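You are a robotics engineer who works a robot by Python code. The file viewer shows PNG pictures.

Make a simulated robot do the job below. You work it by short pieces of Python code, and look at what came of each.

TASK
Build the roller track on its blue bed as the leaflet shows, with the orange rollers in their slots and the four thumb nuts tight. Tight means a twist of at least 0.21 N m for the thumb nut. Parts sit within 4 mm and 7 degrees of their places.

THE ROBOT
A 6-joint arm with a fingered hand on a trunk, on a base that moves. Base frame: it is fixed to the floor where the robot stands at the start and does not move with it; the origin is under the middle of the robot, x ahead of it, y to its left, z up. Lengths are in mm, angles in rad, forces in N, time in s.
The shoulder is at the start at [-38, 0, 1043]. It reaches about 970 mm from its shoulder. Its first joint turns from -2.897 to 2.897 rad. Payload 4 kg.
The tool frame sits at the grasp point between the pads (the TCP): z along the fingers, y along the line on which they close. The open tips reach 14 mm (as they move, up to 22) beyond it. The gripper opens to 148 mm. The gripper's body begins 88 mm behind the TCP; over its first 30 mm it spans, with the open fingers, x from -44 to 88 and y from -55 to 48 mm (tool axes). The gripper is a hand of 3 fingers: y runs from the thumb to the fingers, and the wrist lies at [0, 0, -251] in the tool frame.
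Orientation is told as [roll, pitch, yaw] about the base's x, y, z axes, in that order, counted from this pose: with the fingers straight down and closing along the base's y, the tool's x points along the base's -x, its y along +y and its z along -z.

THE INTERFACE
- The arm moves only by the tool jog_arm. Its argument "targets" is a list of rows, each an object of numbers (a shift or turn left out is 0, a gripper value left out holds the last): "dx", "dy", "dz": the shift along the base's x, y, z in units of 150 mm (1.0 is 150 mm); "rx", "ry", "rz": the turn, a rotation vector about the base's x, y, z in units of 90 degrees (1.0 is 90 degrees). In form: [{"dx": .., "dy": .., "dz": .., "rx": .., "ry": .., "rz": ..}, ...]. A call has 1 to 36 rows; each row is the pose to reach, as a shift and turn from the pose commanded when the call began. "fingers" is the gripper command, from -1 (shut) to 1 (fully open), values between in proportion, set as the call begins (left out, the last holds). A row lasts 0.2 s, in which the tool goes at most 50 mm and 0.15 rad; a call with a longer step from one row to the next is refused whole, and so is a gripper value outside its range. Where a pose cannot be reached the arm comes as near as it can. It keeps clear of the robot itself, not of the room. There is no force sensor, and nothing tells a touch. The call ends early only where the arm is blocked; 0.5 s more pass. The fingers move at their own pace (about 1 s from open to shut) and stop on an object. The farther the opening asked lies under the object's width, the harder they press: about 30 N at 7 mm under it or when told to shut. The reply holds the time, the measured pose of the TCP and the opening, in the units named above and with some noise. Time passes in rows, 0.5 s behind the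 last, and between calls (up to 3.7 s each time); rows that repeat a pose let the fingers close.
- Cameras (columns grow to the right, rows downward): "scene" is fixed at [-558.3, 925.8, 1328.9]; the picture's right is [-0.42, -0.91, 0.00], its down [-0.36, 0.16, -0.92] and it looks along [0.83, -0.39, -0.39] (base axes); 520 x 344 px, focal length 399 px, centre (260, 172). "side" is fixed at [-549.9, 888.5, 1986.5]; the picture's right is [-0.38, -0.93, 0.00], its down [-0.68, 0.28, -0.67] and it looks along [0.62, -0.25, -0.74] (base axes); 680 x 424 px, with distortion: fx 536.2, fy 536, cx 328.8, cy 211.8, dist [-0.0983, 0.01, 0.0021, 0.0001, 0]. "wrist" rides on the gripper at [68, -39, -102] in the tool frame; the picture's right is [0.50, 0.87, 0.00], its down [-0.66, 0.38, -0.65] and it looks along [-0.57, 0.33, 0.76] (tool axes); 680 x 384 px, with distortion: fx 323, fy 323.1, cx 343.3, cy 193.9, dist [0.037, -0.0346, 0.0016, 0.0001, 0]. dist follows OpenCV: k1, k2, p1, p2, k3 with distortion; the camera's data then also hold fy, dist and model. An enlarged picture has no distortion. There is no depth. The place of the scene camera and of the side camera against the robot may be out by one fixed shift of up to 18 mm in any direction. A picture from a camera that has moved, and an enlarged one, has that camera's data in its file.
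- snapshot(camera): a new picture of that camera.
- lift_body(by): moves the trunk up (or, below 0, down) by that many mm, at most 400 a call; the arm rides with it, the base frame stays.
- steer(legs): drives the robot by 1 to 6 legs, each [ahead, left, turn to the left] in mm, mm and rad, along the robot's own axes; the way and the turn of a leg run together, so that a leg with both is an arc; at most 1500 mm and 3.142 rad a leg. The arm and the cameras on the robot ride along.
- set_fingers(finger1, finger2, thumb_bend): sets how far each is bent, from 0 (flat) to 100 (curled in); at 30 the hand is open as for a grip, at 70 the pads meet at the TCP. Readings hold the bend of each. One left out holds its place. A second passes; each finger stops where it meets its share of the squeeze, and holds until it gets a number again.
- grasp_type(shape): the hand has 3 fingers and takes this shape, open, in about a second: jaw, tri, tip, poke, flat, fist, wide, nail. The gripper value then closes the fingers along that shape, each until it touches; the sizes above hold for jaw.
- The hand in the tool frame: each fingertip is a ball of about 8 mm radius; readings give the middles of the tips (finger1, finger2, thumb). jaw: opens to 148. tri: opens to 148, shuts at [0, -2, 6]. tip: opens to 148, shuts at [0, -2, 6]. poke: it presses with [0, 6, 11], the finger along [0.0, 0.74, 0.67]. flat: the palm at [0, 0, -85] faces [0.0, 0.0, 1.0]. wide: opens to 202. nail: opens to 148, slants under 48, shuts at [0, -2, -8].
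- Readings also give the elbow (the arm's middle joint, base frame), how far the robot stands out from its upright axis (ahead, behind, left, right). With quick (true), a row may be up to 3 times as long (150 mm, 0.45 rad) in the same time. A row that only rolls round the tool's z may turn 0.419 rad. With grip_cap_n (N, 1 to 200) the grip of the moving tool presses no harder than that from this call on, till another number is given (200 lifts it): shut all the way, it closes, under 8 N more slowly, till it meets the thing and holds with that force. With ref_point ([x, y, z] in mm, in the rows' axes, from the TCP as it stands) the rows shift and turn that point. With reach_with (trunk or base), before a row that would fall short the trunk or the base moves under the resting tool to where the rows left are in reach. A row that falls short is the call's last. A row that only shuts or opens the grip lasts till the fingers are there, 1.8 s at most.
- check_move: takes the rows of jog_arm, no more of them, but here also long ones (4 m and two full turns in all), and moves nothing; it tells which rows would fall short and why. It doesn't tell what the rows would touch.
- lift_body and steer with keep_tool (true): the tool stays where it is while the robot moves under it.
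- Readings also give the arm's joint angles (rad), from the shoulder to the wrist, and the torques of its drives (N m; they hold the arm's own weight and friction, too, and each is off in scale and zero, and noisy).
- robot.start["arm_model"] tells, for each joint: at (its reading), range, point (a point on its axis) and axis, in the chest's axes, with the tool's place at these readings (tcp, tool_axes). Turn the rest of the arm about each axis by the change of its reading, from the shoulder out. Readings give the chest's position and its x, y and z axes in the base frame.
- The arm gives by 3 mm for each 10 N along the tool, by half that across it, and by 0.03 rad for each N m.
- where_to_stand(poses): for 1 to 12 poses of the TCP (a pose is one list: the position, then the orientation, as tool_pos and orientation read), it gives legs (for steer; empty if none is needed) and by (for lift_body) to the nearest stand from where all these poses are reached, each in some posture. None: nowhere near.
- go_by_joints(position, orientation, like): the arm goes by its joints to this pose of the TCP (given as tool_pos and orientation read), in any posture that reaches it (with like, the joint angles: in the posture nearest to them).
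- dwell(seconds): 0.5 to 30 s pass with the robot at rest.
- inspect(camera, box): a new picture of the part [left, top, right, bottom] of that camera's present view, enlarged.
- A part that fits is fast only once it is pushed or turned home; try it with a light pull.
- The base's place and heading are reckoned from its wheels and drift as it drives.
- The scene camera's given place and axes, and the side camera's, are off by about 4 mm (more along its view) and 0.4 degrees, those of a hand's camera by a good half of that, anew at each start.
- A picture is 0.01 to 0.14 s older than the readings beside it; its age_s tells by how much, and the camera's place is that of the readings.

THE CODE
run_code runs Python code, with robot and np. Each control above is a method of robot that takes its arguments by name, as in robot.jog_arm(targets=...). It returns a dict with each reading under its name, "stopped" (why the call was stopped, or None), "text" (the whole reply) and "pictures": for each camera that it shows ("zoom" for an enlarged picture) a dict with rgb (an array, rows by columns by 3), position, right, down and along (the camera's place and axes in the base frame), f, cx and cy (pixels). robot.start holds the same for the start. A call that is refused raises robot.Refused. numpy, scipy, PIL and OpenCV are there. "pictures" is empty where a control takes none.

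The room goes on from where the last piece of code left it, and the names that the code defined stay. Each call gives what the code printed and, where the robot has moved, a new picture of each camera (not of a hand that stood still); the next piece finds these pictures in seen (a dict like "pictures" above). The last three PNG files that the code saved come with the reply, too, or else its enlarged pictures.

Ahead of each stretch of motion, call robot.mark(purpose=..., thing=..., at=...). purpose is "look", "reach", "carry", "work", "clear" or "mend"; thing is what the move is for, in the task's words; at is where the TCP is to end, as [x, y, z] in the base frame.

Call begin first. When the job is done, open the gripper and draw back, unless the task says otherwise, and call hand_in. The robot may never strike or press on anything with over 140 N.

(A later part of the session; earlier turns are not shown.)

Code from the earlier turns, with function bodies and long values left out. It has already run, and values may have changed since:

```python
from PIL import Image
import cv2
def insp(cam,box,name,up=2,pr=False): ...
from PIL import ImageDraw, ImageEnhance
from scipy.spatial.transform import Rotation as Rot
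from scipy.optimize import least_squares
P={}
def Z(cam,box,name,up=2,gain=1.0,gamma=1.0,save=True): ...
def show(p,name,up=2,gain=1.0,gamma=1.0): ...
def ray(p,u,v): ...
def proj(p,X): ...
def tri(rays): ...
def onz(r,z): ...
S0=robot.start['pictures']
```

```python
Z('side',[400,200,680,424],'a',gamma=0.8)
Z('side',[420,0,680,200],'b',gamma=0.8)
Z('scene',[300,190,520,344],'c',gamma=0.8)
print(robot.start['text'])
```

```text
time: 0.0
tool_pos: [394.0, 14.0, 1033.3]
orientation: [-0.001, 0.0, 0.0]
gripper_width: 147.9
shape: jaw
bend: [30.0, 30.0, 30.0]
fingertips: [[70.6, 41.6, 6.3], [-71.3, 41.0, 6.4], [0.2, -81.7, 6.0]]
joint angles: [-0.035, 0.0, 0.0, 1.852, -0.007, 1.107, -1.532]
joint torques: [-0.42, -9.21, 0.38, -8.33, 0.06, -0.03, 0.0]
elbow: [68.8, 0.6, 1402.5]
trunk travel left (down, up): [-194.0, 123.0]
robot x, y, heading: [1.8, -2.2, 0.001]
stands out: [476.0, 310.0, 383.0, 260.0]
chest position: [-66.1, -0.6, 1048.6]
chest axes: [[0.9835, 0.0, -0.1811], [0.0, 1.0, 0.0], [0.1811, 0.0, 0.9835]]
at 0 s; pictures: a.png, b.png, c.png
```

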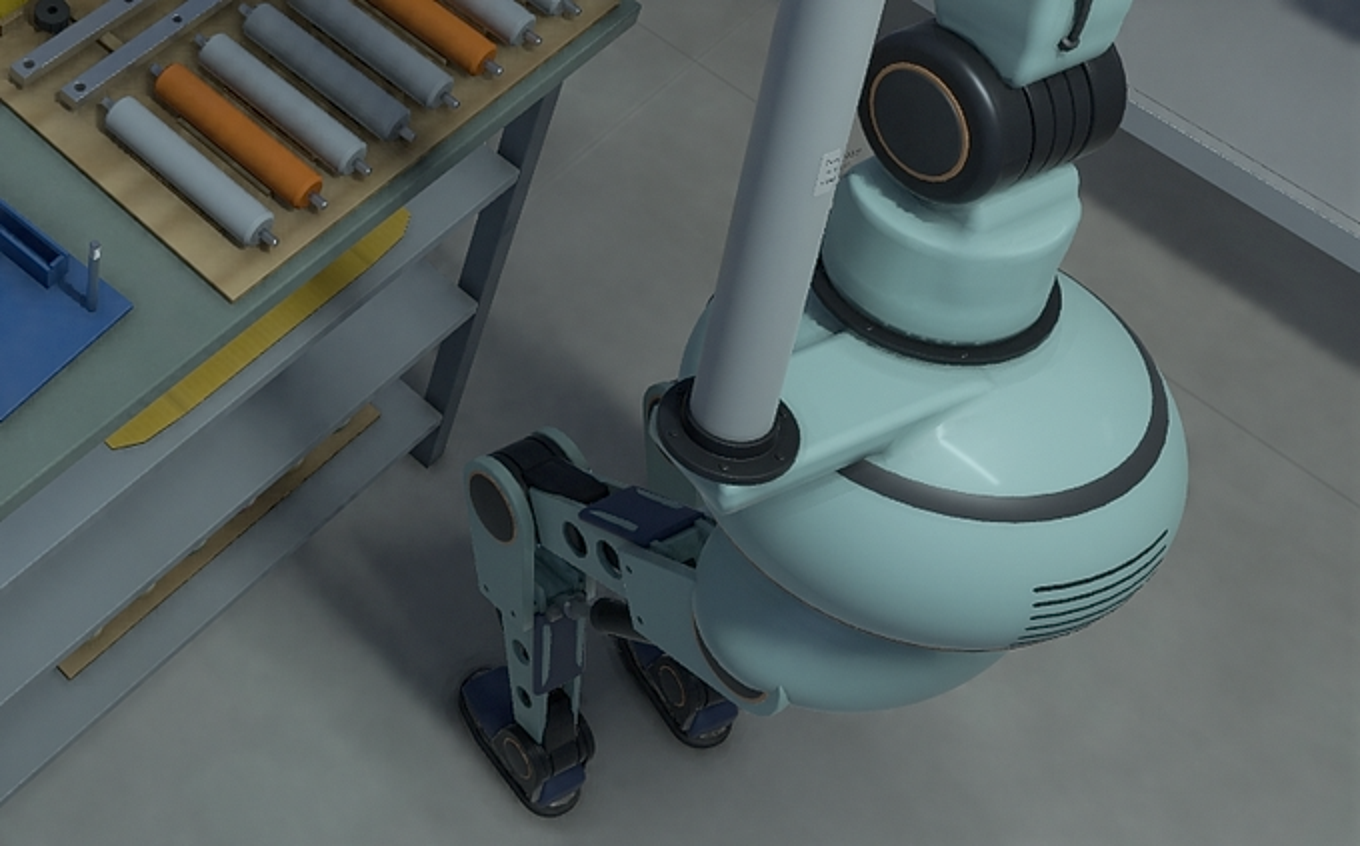

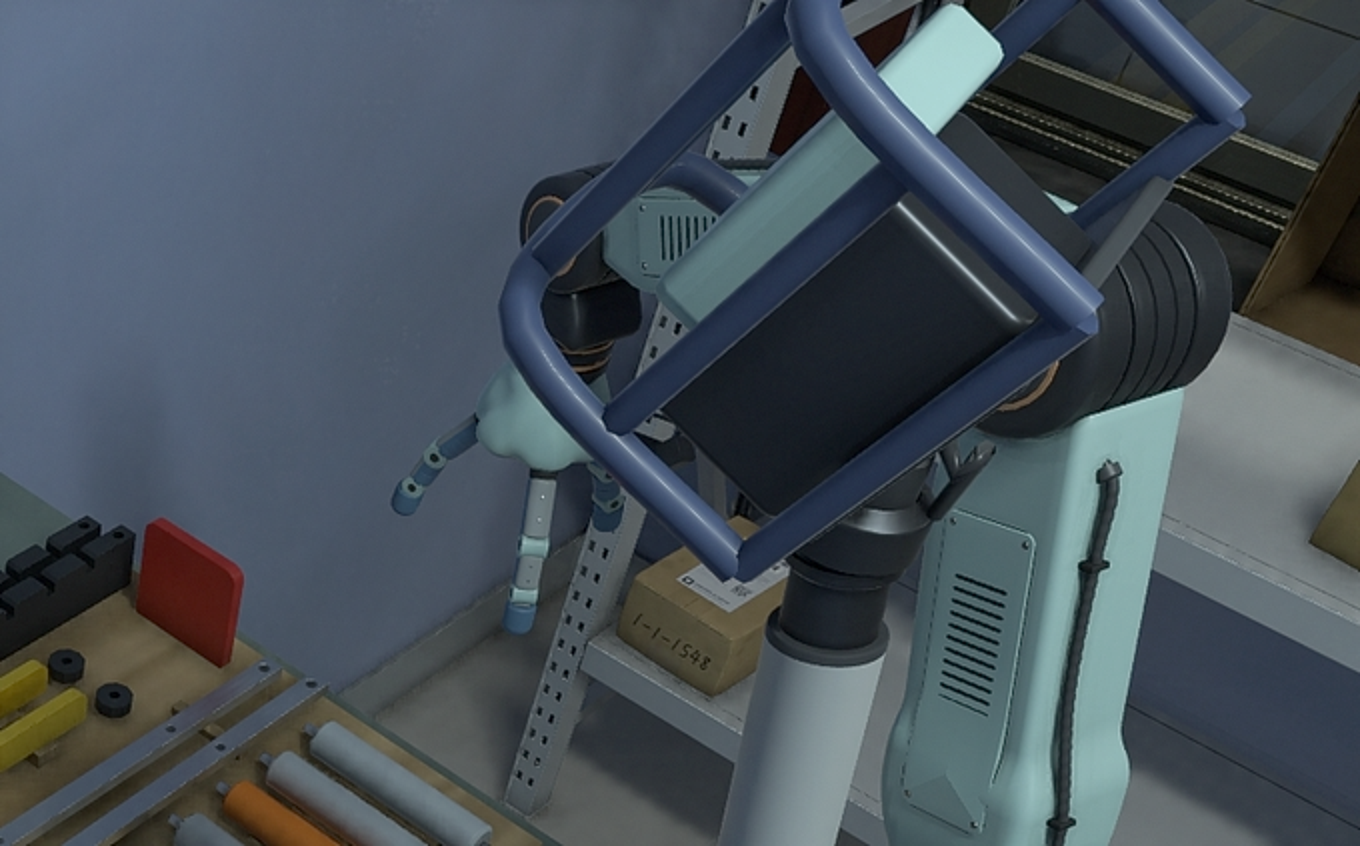

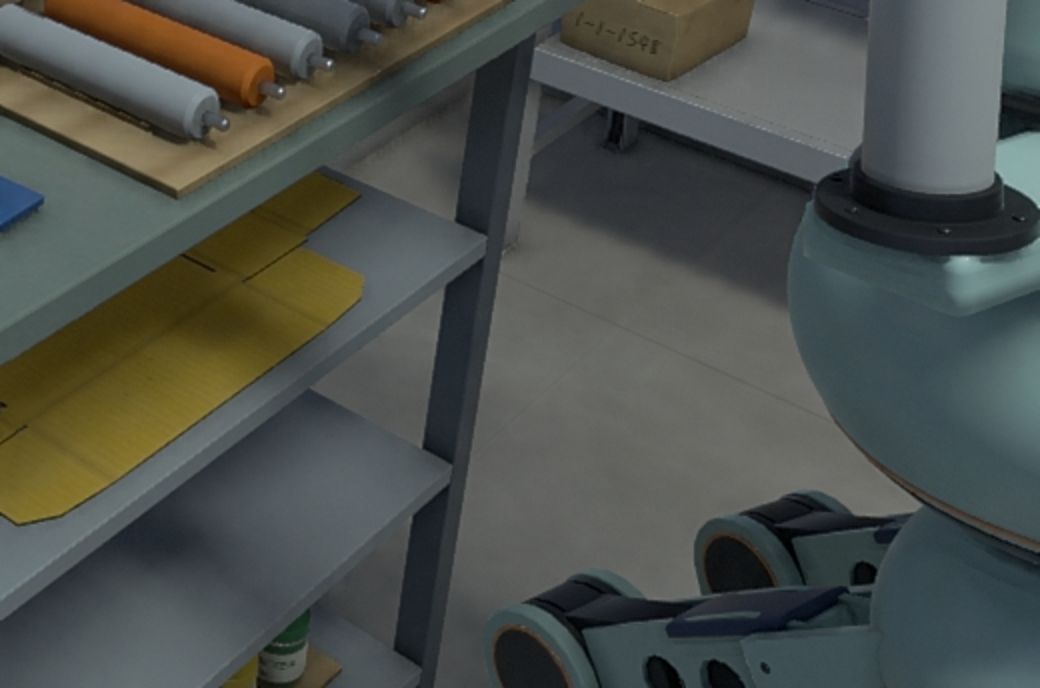

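```python
Z('side',[272,150,372,225],'sA',save=False);Z('side',[345,108,445,183],'sB',save=False);Z('side',[320,190,420,285],'sC',save=False)
Z('scene',[200,130,300,205],'cA',save=False);Z('scene',[270,118,370,190],'cB',save=False);Z('scene',[280,150,425,240],'cC',save=False)
Z('wrist',[310,130,560,330],'wA',save=False);Z('side',[280,220,380,300],'sD',save=False);Z('side',[155,310,265,410],'sE',save=False)
obs0={
'r1L':[('sA',257,268),('cA',201,274)],'r2L':[('sA',362,302),('cA',283,287)],
'r1R':[('sB',517,128),('cB',335,146)],'r2R':[('sB',615,155),('cB',411,154),('wA',270,608)],
's1L':[('sA',787,753),('cA',626,533)],'s2L':[('sA',948,826),('cA',761,565)],
's1l':[('sA',1102,548),('cA',866,436)],'s2l':[('sA',1256,612),('cA',992,461)],
's1r':[('sB',763,703),('cB',574,420),('wA',701,254)],'s2r':[('sB',903,754),('cB',692,440),('wA',706,149)],
's1R':[('sB',1027,530),('cB',759,344),('wA',366,204)],'s2R':[('sB',1161,574),('cB',869,360),('wA',345,96)],
'nA':[('sA',861,583),('cA',679,459)],'nB':[('sA',958,146)],'nC':[('sB',469,511),('wA',594,473)],'nD':[('sB',604,607),('cB',438,385),('wA',645,375)],
'tFR':[('sD',377,94),('cA',354,492)],'tNR':[('sD',891,499),('cC',37,418)],
'tFL':[('sE',387,111),('S0scene',78,250)],'tNL':[('sE',774,533),('S0scene',128,293)],
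}
for k in S0: P['S0'+k]=dict(S0[k],cam=k,up=1)
def rr(n,u,v):
    p=P[n]; return ray(p,u/p['up'],v/p['up'])
for k,o in obs0.items():
    if len(o)>1: print(k,tri([rr(*x) for x in o]))
Z('scene',[55,235,155,344],'cE');Z('scene',[140,225,240,290],'cF');Z('side',[220,275,320,345],'sF')
```

```text
r1L (array([591.67, 559.9 , 862.01]), [7.5, 7.5])
r2L (array([568.48, 538.03, 861.85]), [7.65, 7.65])
r1R (array([718.21, 171.71, 864.3 ]), [9.3, 9.3])
r2R (array([686.09, 156.06, 870.2 ]), [9.26, 9.86, 0.92])
s1L (array([403.2 , 483.22, 827.7 ]), [7.31, 7.31])
s2L (array([364.18, 454.87, 827.89]), [7.43, 7.43])
s1l (array([437.75, 378.02, 828.44]), [7.87, 7.87])
s2l (array([400.15, 350.85, 829.49]), [7.82, 7.82])
s1r (array([491.45, 204.79, 834.59]), [8.04, 9.42, 1.64])
s2r (array([458.59, 178.24, 834.6 ]), [7.92, 9.83, 2.21])
s1R (array([525.54, 101.73, 836.05]), [8.17, 10.13, 2.19])
s2R (array([494.28,  75.89, 836.42]), [7.95, 10.41, 2.65])
nA (array([453.2 , 440.81, 825.31]), [7.89, 7.89])
nC (array([603.14, 249.92, 830.3 ]), [2.2, 2.2])
nD (array([545.68, 227.11, 832.5 ]), [8.24, 9.28, 1.29])
tFR (array([343.8 , 596.64, 888.59]), [6.57, 6.57])
tNR (array([175.68, 527.56, 889.79]), [6.47, 6.47])
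tFL (array([191.98, 977.21, 881.34]), [5.31, 5.31])
tNL (array([ 25.56, 906.27, 877.79]), [5.47, 5.47])
at 0 s; pictures: cE.png, cF.png, sF.png
```

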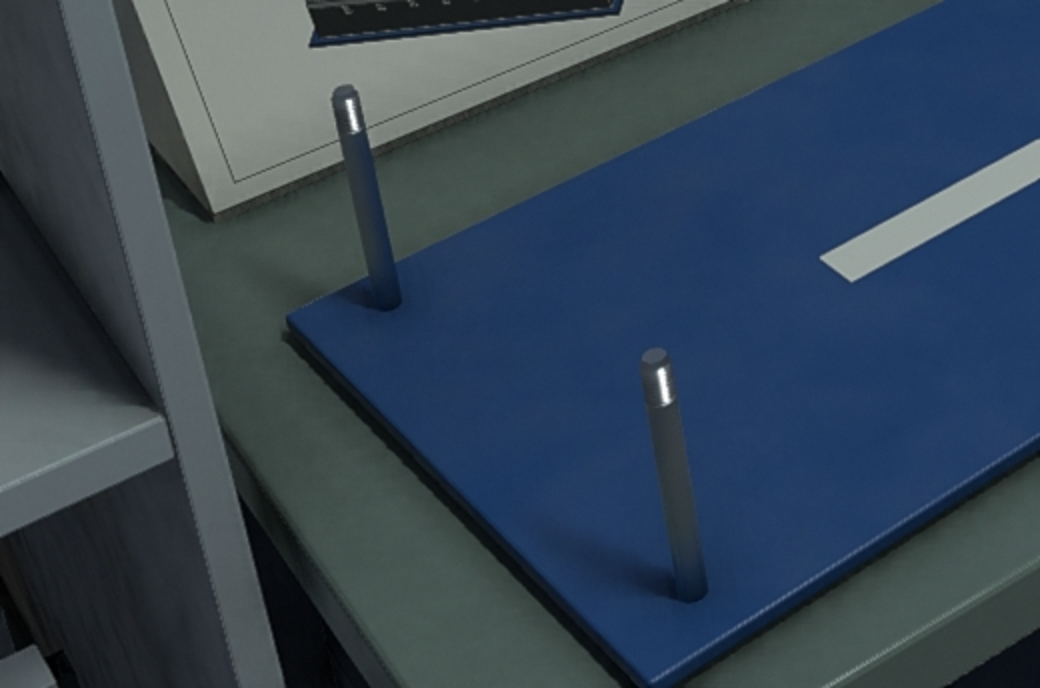

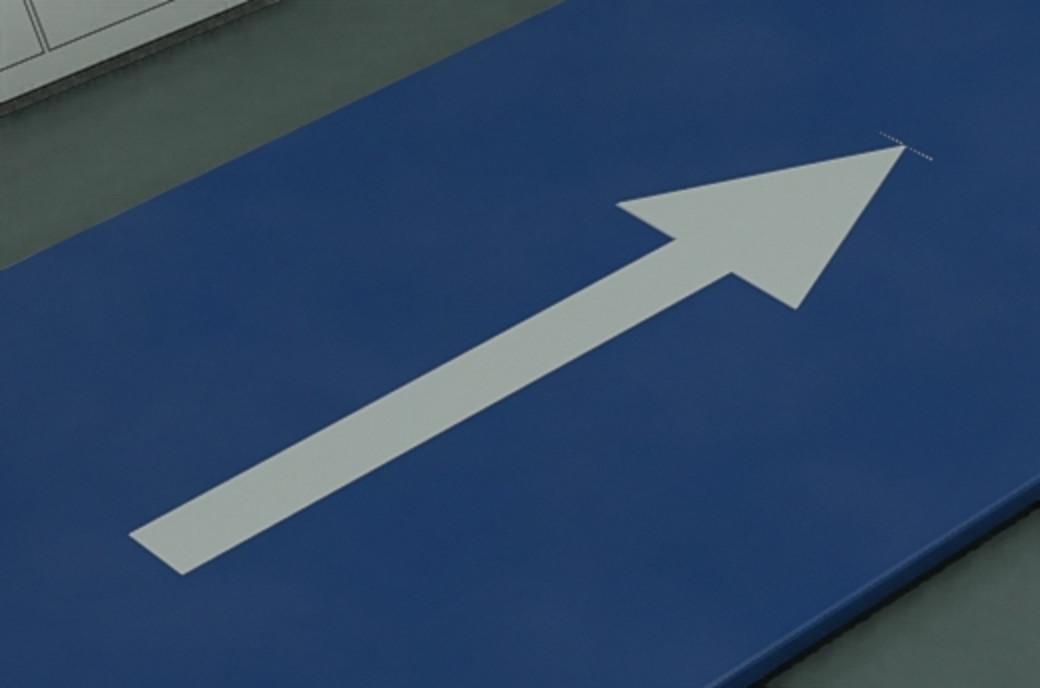

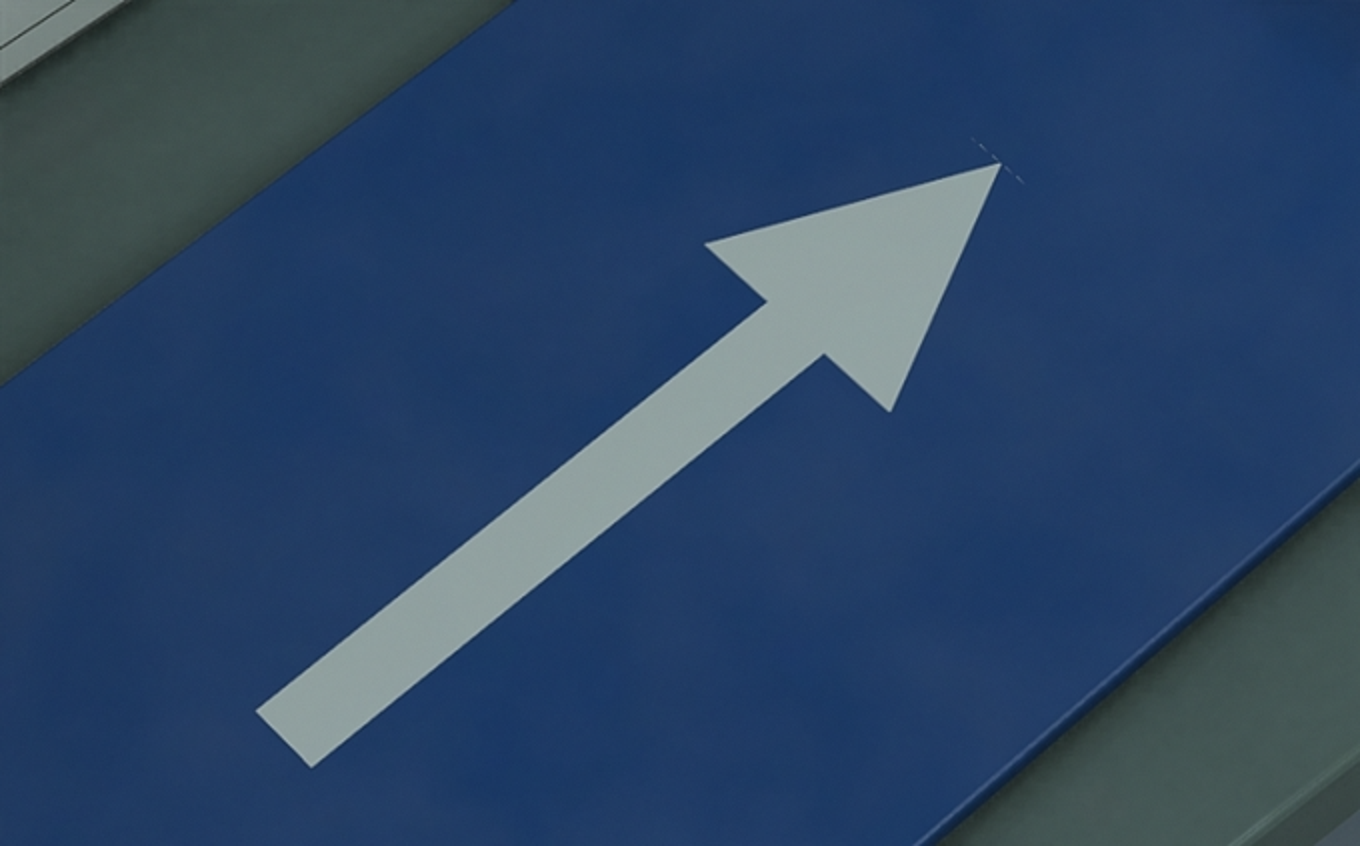

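```python
Z('scene',[360,60,446,117],'cH',gamma=0.8);Z('side',[440,75,553,146],'sH',gamma=0.8)
for i in range(6):
    r=robot.snapshot(camera='wrist')
    print(r.keys() if i==0 else '', r['pictures']['wrist']['position'],r['pictures']['wrist']['along']*1000,r['pictures']['wrist']['right']*1000)
print(r['text'])
show(r['pictures']['wrist'],'w0',2,gamma=0.8)
```

```text
dict_keys(['stopped', 'text', 'taken', 'pictures']) [ 326.3  -25.6 1133. ] [ 565.9  326.4 -757. ] [-500.3  865.8   -0.7]
 [ 326.3  -25.6 1133. ] [ 565.9  326.4 -757. ] [-500.3  865.8   -0.7]
 [ 326.3  -25.6 1133. ] [ 565.9  326.4 -757. ] [-500.3  865.8   -0.7]
 [ 326.3  -25.6 1133. ] [ 565.9  326.4 -757. ] [-500.3  865.8   -0.7]
 [ 326.3  -25.6 1133. ] [ 565.9  326.4 -757. ] [-500.3  865.8   -0.7]
 [ 326.3  -25.6 1133. ] [ 565.9  326.4 -757. ] [-500.3  865.8   -0.7]
taken
at 0 s; pictures: cH.png, sH.png, w0.png
```

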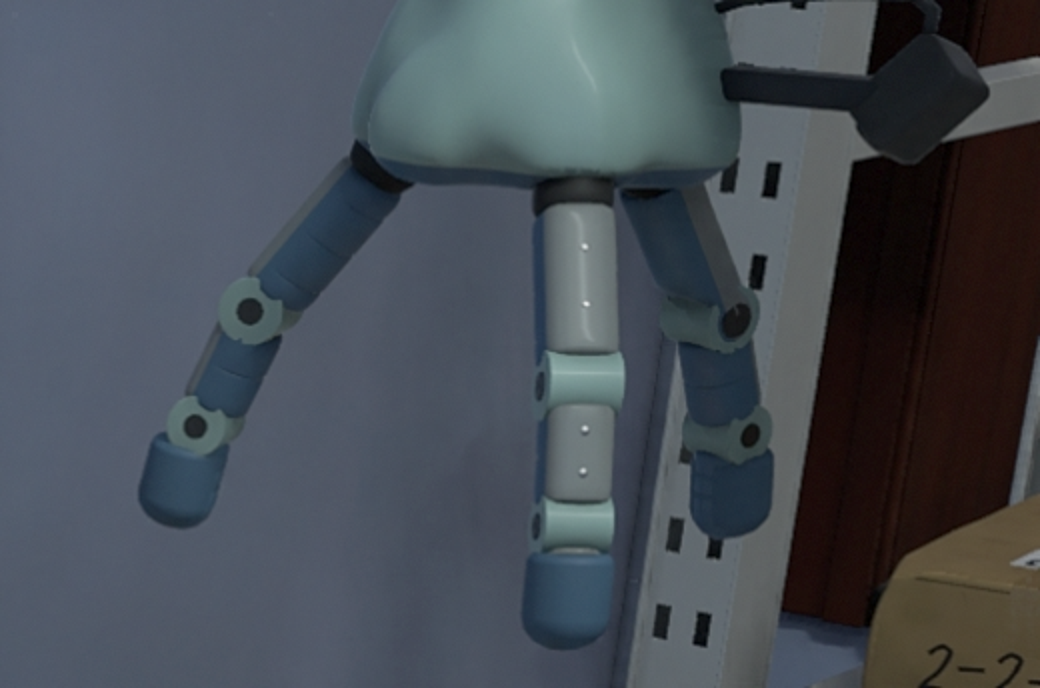

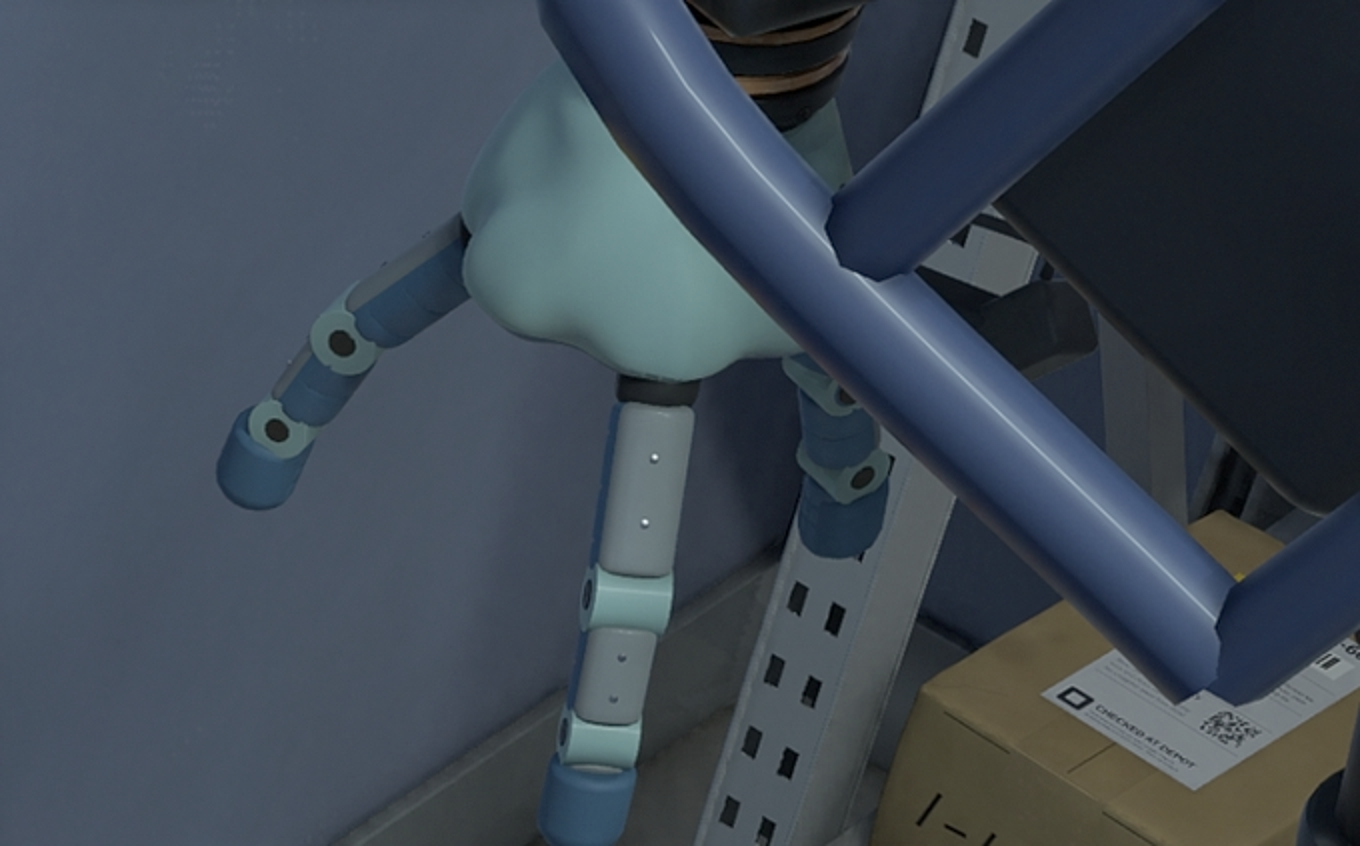

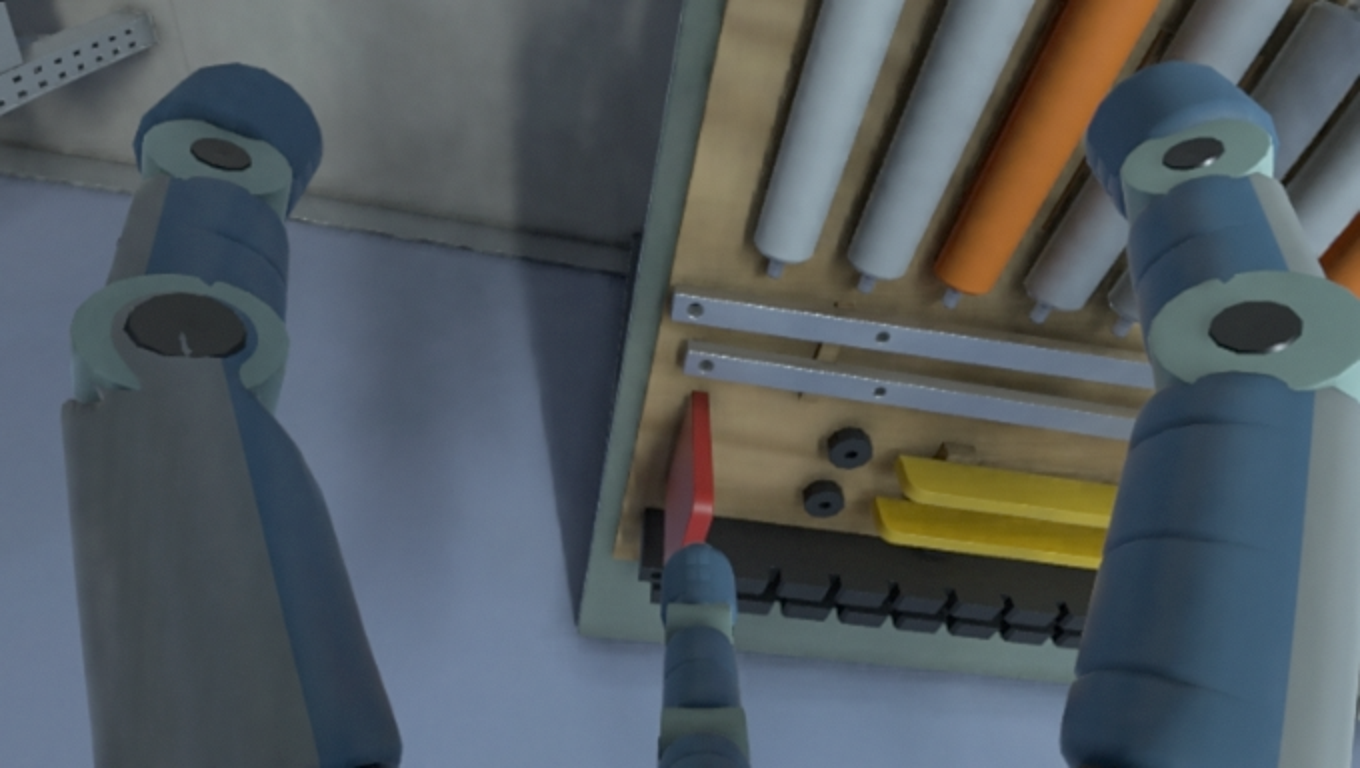

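```python
def Rtool(o):
    return Rot.from_euler('xyz',o).as_matrix()@np.diag([-1.,1,-1])
R0=Rtool(robot.start['orientation']); T0=np.array(robot.start['tool_pos'])
w=S0['wrist']
print(R0.T@(w['position']-T0),R0.T@w['right'],R0.T@w['down'],R0.T@w['along'])
obs0['tFL']=[('sE',387,111),('cE',344,92)];obs0['tNL']=[('sE',774,533),('cE',655,356)]
obs0.update({'aTip':[('cF',907,146),('sF',1002,163)],'aWF':[('cF',616,204),('sF',704,244)],'aWN':[('cF',796,310),('sF',890,413)],
 'aNF':[('cF',676,239),('sF',767,302)],'aNN':[('cF',731,272),('sF',824,353)],'aTF':[('cF',128,535),('sF',255,711),('sE',891,199),('cE',819,258)],'aTN':[('cF',182,575),('sF',311,768),('sE',930,237),('cE',852,282)],
 'lfBL':[('cE',236,182),('sE',238,59)],
 'j1':[('cH',250,311),('sH',341,343)],'j2':[('cH',195,426),('sH',277,430)],'j3':[('cH',750,435),('sH',863,476)],
 'sc1':[('cH',584,246),('sH',654,458)],'sc2':[('cH',586,303),('sH',645,523)],'sc3':[('cH',585,429),('sH',622,658)],'sc4':[('cH',583,472),('sH',613,699)],
 })
tips=[T0+R0@np.array(t) for t in robot.start['fingertips']]
known={'f1':(tips[0],[('cH',566,612),('sH',584,814)],1.5),'f2':(tips[1],[('cH',179,493),('sH',256,474)],1.5),'f3':(tips[2],[('cH',730,504),('sH',841,522)],1.5)}
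CAL={'scene':np.zeros(6),'side':np.zeros(6),'wrist':np.zeros(6)}
def corr(p,cal=None):
    c=(cal or CAL)[p['cam']]; q=dict(p)
    M=np.c_[p['right'],p['down'],p['along']]
    U,_,Vt=np.linalg.svd(M); M=U@Vt
    if p['cam']=='wrist':
        pos=p['position']+M@c[:3]; M=M@Rot.from_rotvec(c[3:]/1000).as_matrix()
    else:
        pos=p['position']+c[:3]; M=Rot.from_rotvec(c[3:]/1000).as_matrix()@M
    q['position']=pos;q['right'],q['down'],q['along']=M.T
    return q
def bundle(obs,known,levels,dists=[]):
    names=[k for k in obs if len(obs[k])>1 or any(k in l for l in levels)]
    X0={}
    for k in names:
        X0[k]=tri([rr(*x) for x in obs[k]])[0] if len(obs[k])>1 else onz(rr(*obs[k][0]),828)
    def un(x):
        return {'scene':x[0:6],'side':x[6:12],'wrist':x[12:18]},x[18:21],{k:x[21+3*i:24+3*i] for i,k in enumerate(names)}
    def res(x):
        cal,sh,X=un(x); C={}; r=[]
        def e(n,u,v,Xk,sg):
            if n not in C: C[n]=corr(P[n],cal)
            p=C[n]; uv=proj(p,Xk)[0]; z=(Xk-p['position'])@p['along']
            return (uv-np.array([u,v])/p['up'])*z/p['f']/sg
        for k in names:
            for o in obs[k]: r+=list(e(*o,X[k],0.35))
        for k,(Xk,os,sg) in known.items():
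            for o in os: r+=list(e(*o,Xk,sg))
        for l in levels:
            z=np.array([X[k][2] for k in l]); r+=list((z-z.mean())/0.15)
        for grp in dists:
            d=np.array([np.linalg.norm(X[a]-X[b]) for a,b in grp]); r+=list((d-d.mean())/0.2)
        for c in('scene','side'): r+=list((cal[c][:3]-sh)/5)+list(cal[c][3:]/6)
        r+=list(sh/10)+list(cal['wrist'][:3]/2)+list(cal['wrist'][3:]/4)
        return np.array(r)
    x0=np.r_[np.zeros(21),np.concatenate([X0[k] for k in names])]
    s=least_squares(res,x0,loss='soft_l1',f_scale=2)
    cal,sh,X=un(s.x); print('cost',s.cost,len(s.fun),np.abs(s.fun).max(),cal,sh)
    cov=np.linalg.inv(s.jac.T@s.jac); print(np.sqrt(np.diag(cov))[:24])
    return cal,X
levels=[['r1L','r2L','r1R','r2R'],['s1L','s2L','s1l','s2l','s1r','s2r','s1R','s2R'],['nA','nB','nC','nD'],['tFR','tNR','tFL','tNL'],['aTip','aWF','aWN','aNF','aNN','aTF','aTN']]
dists=[[('r1L','r1R'),('r2L','r2R'),('s1L','s1R'),('s2L','s2R'),('tFL','tFR'),('tNL','tNR')],[('tFL','tNL'),('tFR','tNR')],[('tFL','tNR'),('tNL','tFR')]]
CAL,X=bundle(obs0,known,levels,dists)
for k in X: print(k,X[k])
for g in dists: print([round(np.linalg.norm(X[a]-X[b]),2) for a,b in g])
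for a,b in dists[0]: d=X[a]-X[b]; print(a,np.degrees(np.arctan2(-d[0],d[1])))
```

```text
[ 67.7  -39.7  -99.66] [ 0.5   0.87 -0.  ] [-0.66  0.38 -0.65] [-0.57  0.33  0.76]
cost 10.330038678779477 228 1.3165473777674546 {'scene': array([ 8.93,  2.45, -6.16,  3.15, -3.15,  5.81]), 'side': array([  4.  ,   2.23, -10.24,  -1.49,   0.06,  -2.35]), 'wrist': array([-0.39,  0.48,  1.38,  1.99,  0.19,  1.84])} [ 5.72  2.08 -7.29]
[5.76 5.63 2.33 1.13 1.88 3.07 5.98 5.68 5.32 1.4  2.04 3.05 1.64 1.21 1.37 2.88 3.26 2.83 6.26 6.01 4.74 2.64 3.1  1.69]
r1L [586.44 568.12 863.6 ]
r2L [563.44 546.46 863.57]
r1R [716.44 182.04 863.53]
r2R [693.9  160.51 863.56]
s1L [400.87 491.75 828.93]
s2L [362.65 463.4  828.89]
s1l [436.27 387.16 828.91]
s2l [400.17 359.56 828.93]
s1r [496.47 210.41 828.92]
s2r [463.46 183.82 828.9 ]
s1R [532.36 106.17 828.93]
s2R [501.03  80.19 828.98]
nA [450.36 449.89 826.75]
nB [596.05 358.53 826.77]
nC [602.88 250.23 826.79]
nD [551.08 232.62 826.78]
tFR [340.96 604.11 889.79]
tNR [175.93 535.   889.77]
tFL [183.58 979.91 889.78]
tNL [ 18.59 910.73 889.82]
aTip [217.79 665.68 810.76]
aWF [222.56 732.51 810.77]
aWN [167.21 709.37 810.76]
aNF [203.47 724.6  810.78]
aNN [186.59 717.5  810.76]
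aTF [149.71 852.92 810.77]
aTN [132.94 845.73 810.77]
lfBL [ 270.24 1024.37  813.32]
j1 [ 446.72   55.81 1079.64]
j2 [ 457.     60.84 1047.86]
j3 [ 386.26  -63.87 1047.57]
sc1 [ 346.15   42.62 1111.47]
sc2 [ 338.67   46.83 1099.32]
sc3 [ 325.25   54.82 1072.01]
sc4 [ 322.53   56.39 1062.26]
[np.float64(407.37), np.float64(407.4), np.float64(407.38), np.float64(407.44), np.float64(407.43), np.float64(407.34)]
[np.float64(178.91), np.float64(178.91)]
[np.float64(444.98), np.float64(444.9)]
r1L 18.609596065482755
r2L 18.676006149751277
s1L 18.83001403244946
s2L 19.854484310834323
tFL 22.72337798861481
tNL 22.723090905703984
at 0 s; pictures: none, as the robot has not moved
```

```python
def zoom_at(cam,Xw,name,fac=6,save=False,**k):
    base=corr(dict(robot.snapshot(camera=cam)['pictures'][cam],cam=cam)) if cam=='wrist' else corr(P['S0'+cam])
    u,v=proj(base,Xw)[0]; H,W=base['rgb'].shape[:2]
    w,h=W/fac/2,H/fac/2
    u=min(max(u,w),W-w); v=min(max(v,h),H-h)
    return Z(cam,[u-w,v-h,u+w,v+h],name,save=save,**k)
def ortho(p,O,ex,ey,xr,yr,s=8,gamma=0.7,gain=1.0,grid=10,name=None,auto=False):
    # image x along ex, image up along ey
    q=p if p.get('done') else corr(p); xs=np.arange(xr[0],xr[1],1/s)+0.5/s; ys=np.arange(yr[1],yr[0],-1/s)-0.5/s
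    G=np.array(O)+xs[None,:,None]*ex+ys[:,None,None]*ey
    uv=proj(q,G.reshape(-1,3)).reshape(len(ys),len(xs),2)-0.5
    a=cv2.remap(p['rgb'],uv[...,0].astype(np.float32),uv[...,1].astype(np.float32),cv2.INTER_CUBIC)
    b=(np.clip((a/255.)**gamma*gain,0,1)*255).astype(np.uint8)
    im=Image.fromarray(b); d=ImageDraw.Draw(im,'RGBA')
    if grid:
        for x in np.arange(np.ceil(xr[0]/grid)*grid,xr[1],grid):
            X_=(x-xr[0])*s; d.line([X_,0,X_,im.height],fill=(0,255,0,60)); d.text((X_+2,1),'%g'%x,fill=(255,255,0))
        for y in np.arange(np.ceil(yr[0]/grid)*grid,yr[1],grid):
            Y_=(yr[1]-y)*s; d.line([0,Y_,im.width,Y_],fill=(0,255,0,60)); d.text((1,Y_+1),'%g'%y,fill=(255,255,0))
    if name: im.save(name+'.png')
    return im
def mont(ims,name,cols=2):
    w=max(i.width for i in ims);h=max(i.height for i in ims);rows=-(-len(ims)//cols)
    M=Image.new('RGB',(w*cols+4*(cols-1),h*rows+4*(rows-1)),'white')
    for k,i in enumerate(ims): M.paste(i,((k%cols)*(w+4),(k//cols)*(h+4)))
    M.save(name+'.png')
ez=np.array([0,0,1.])
def unit(v): return np.array(v)/np.linalg.norm(v)
def frame(a,b):
    ex=unit((b-a)*[1,1,0]); return ex,np.cross(ez,ex)
ex,ey=frame(X['r2L'],X['r2R'])
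zoom_at('side',X['r2L']+ex*40,'t1'); zoom_at('side',X['r2R']-ex*40,'t2');zoom_at('side',X['r2L']+ex*200,'t3')
a=ortho(P['t1'],X['r2L'],ex,ey,(-40,120),(-30,50),gamma=0.6,gain=1.6)
b=ortho(P['t2'],X['r2L'],ex,ey,(280,440),(-30,50),gamma=0.6,gain=1.6)
c=ortho(P['t3'],X['r2L'],ex,ey,(120,280),(-30,50),gamma=0.6,gain=1.6)
mont([a,c],'m1',1); b.save('m2.png')
ortho(P['t1'],X['r2L']-ey*9,ex,ez,(-40,120),(-70,10),gamma=0.6,gain=1.6,name='m3')
```

```text
at 0 s; pictures: m1.png, m2.png, m3.png
```

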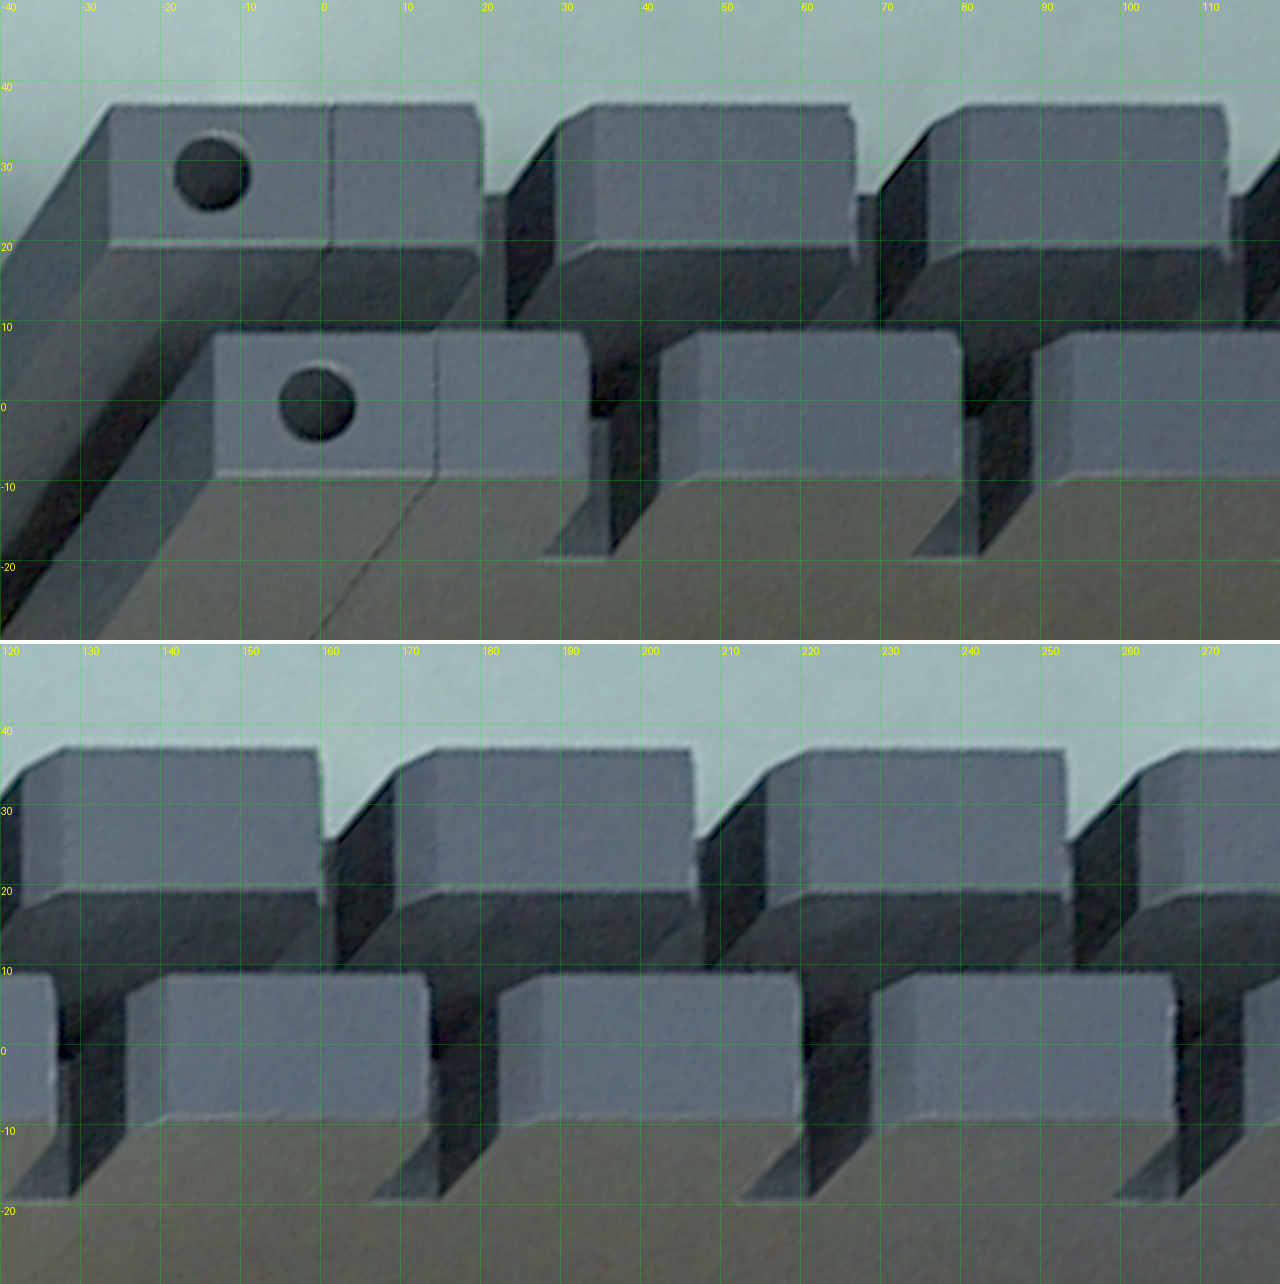

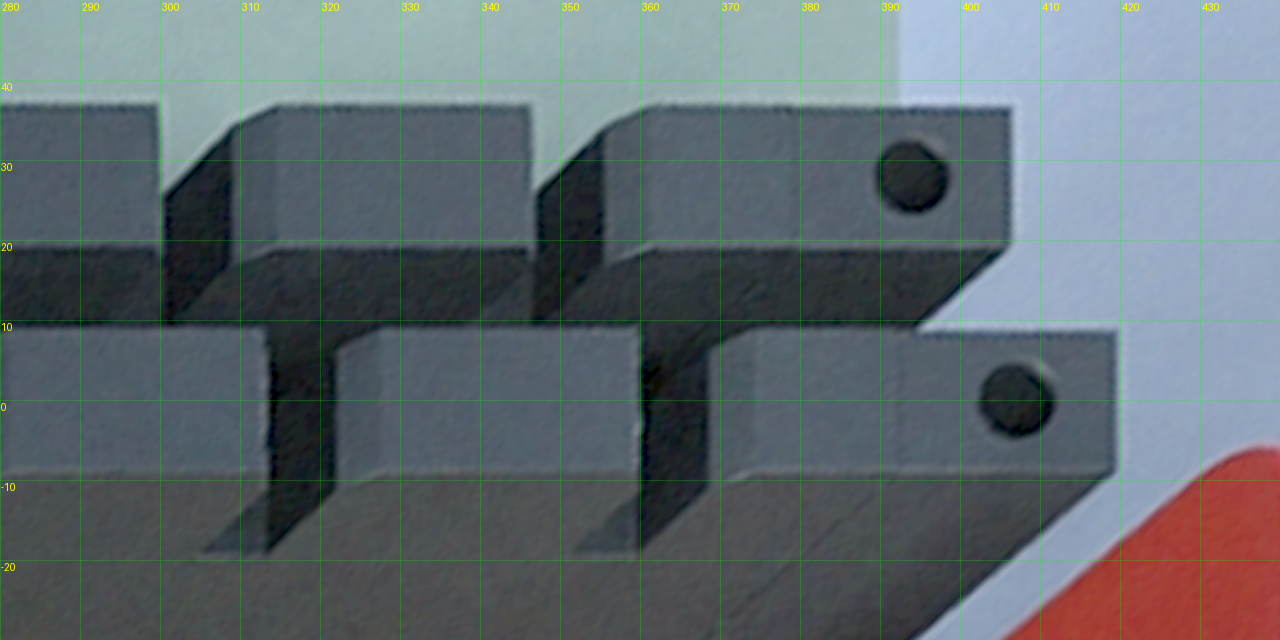

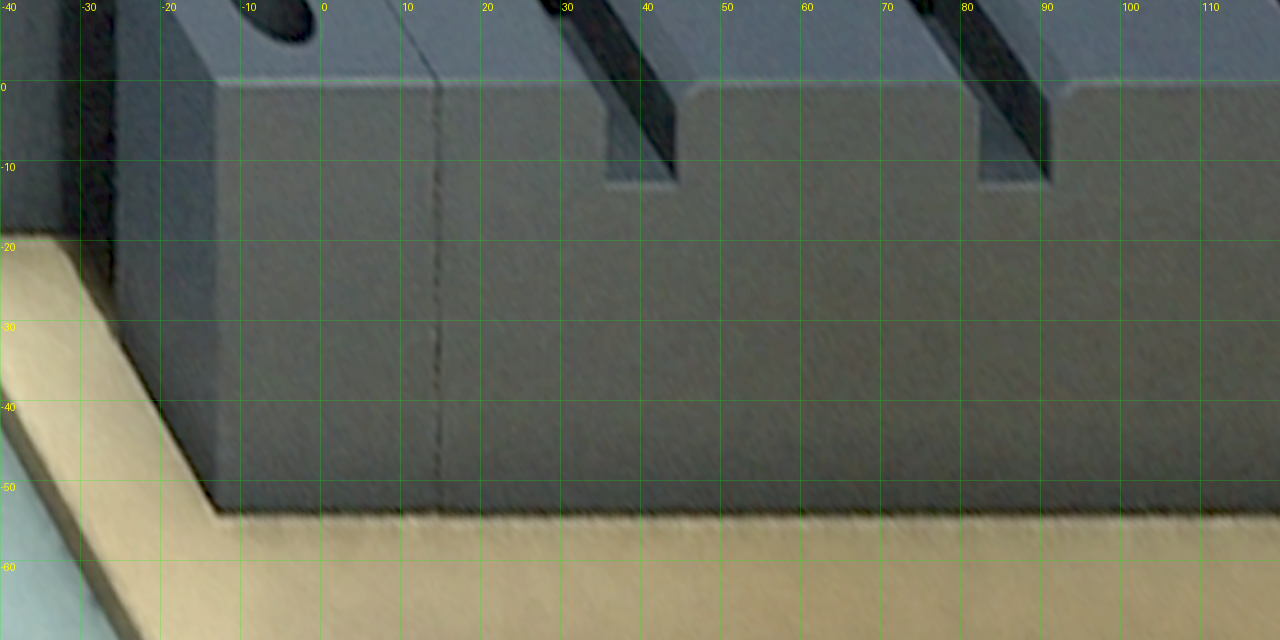

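```python
def sideview(cam,Xw,name,xr,yr,s=10,gamma=0.6,gain=1.3,grid=5):
    p=zoom_at(cam,Xw,name); d=unit((Xw-corr(p)['position'])*[1,1,0]); e=np.cross(d,ez)
    return ortho(p,Xw,e,ez,xr,yr,s=s,gamma=gamma,gain=gain,grid=grid)
a=sideview('scene',X['tNL'],'t1',(-15,15),(-85,8))
b=sideview('scene',X['tNR'],'t2',(-15,15),(-85,8))
c=sideview('scene',X['nD'],'t3',(-22,22),(-40,15))
d=sideview('scene',X['nA'],'t4',(-22,22),(-40,15))
mont([a,b,c,d],'m1',4)
ims=[]
for k in['nA','nB','nC','nD']:
    p=zoom_at('side',X[k],'t1'); ims.append(ortho(p,X[k],ex,ey,(-40,40),(-35,35),gamma=0.6,gain=1.5))
mont(ims,'m2',2)
ims=[]
for k in['s1L','s1l','s2r','s2R','tNR','tFL']:
    p=zoom_at('side',X[k],'t1'); ims.append(ortho(p,X[k],ex,ey,(-20,20),(-20,20),s=11,gamma=0.7,gain=1.2,grid=5))
mont(ims,'m3',3)
```

```text
at 0 s; pictures: m1.png, m2.png, m3.png
```

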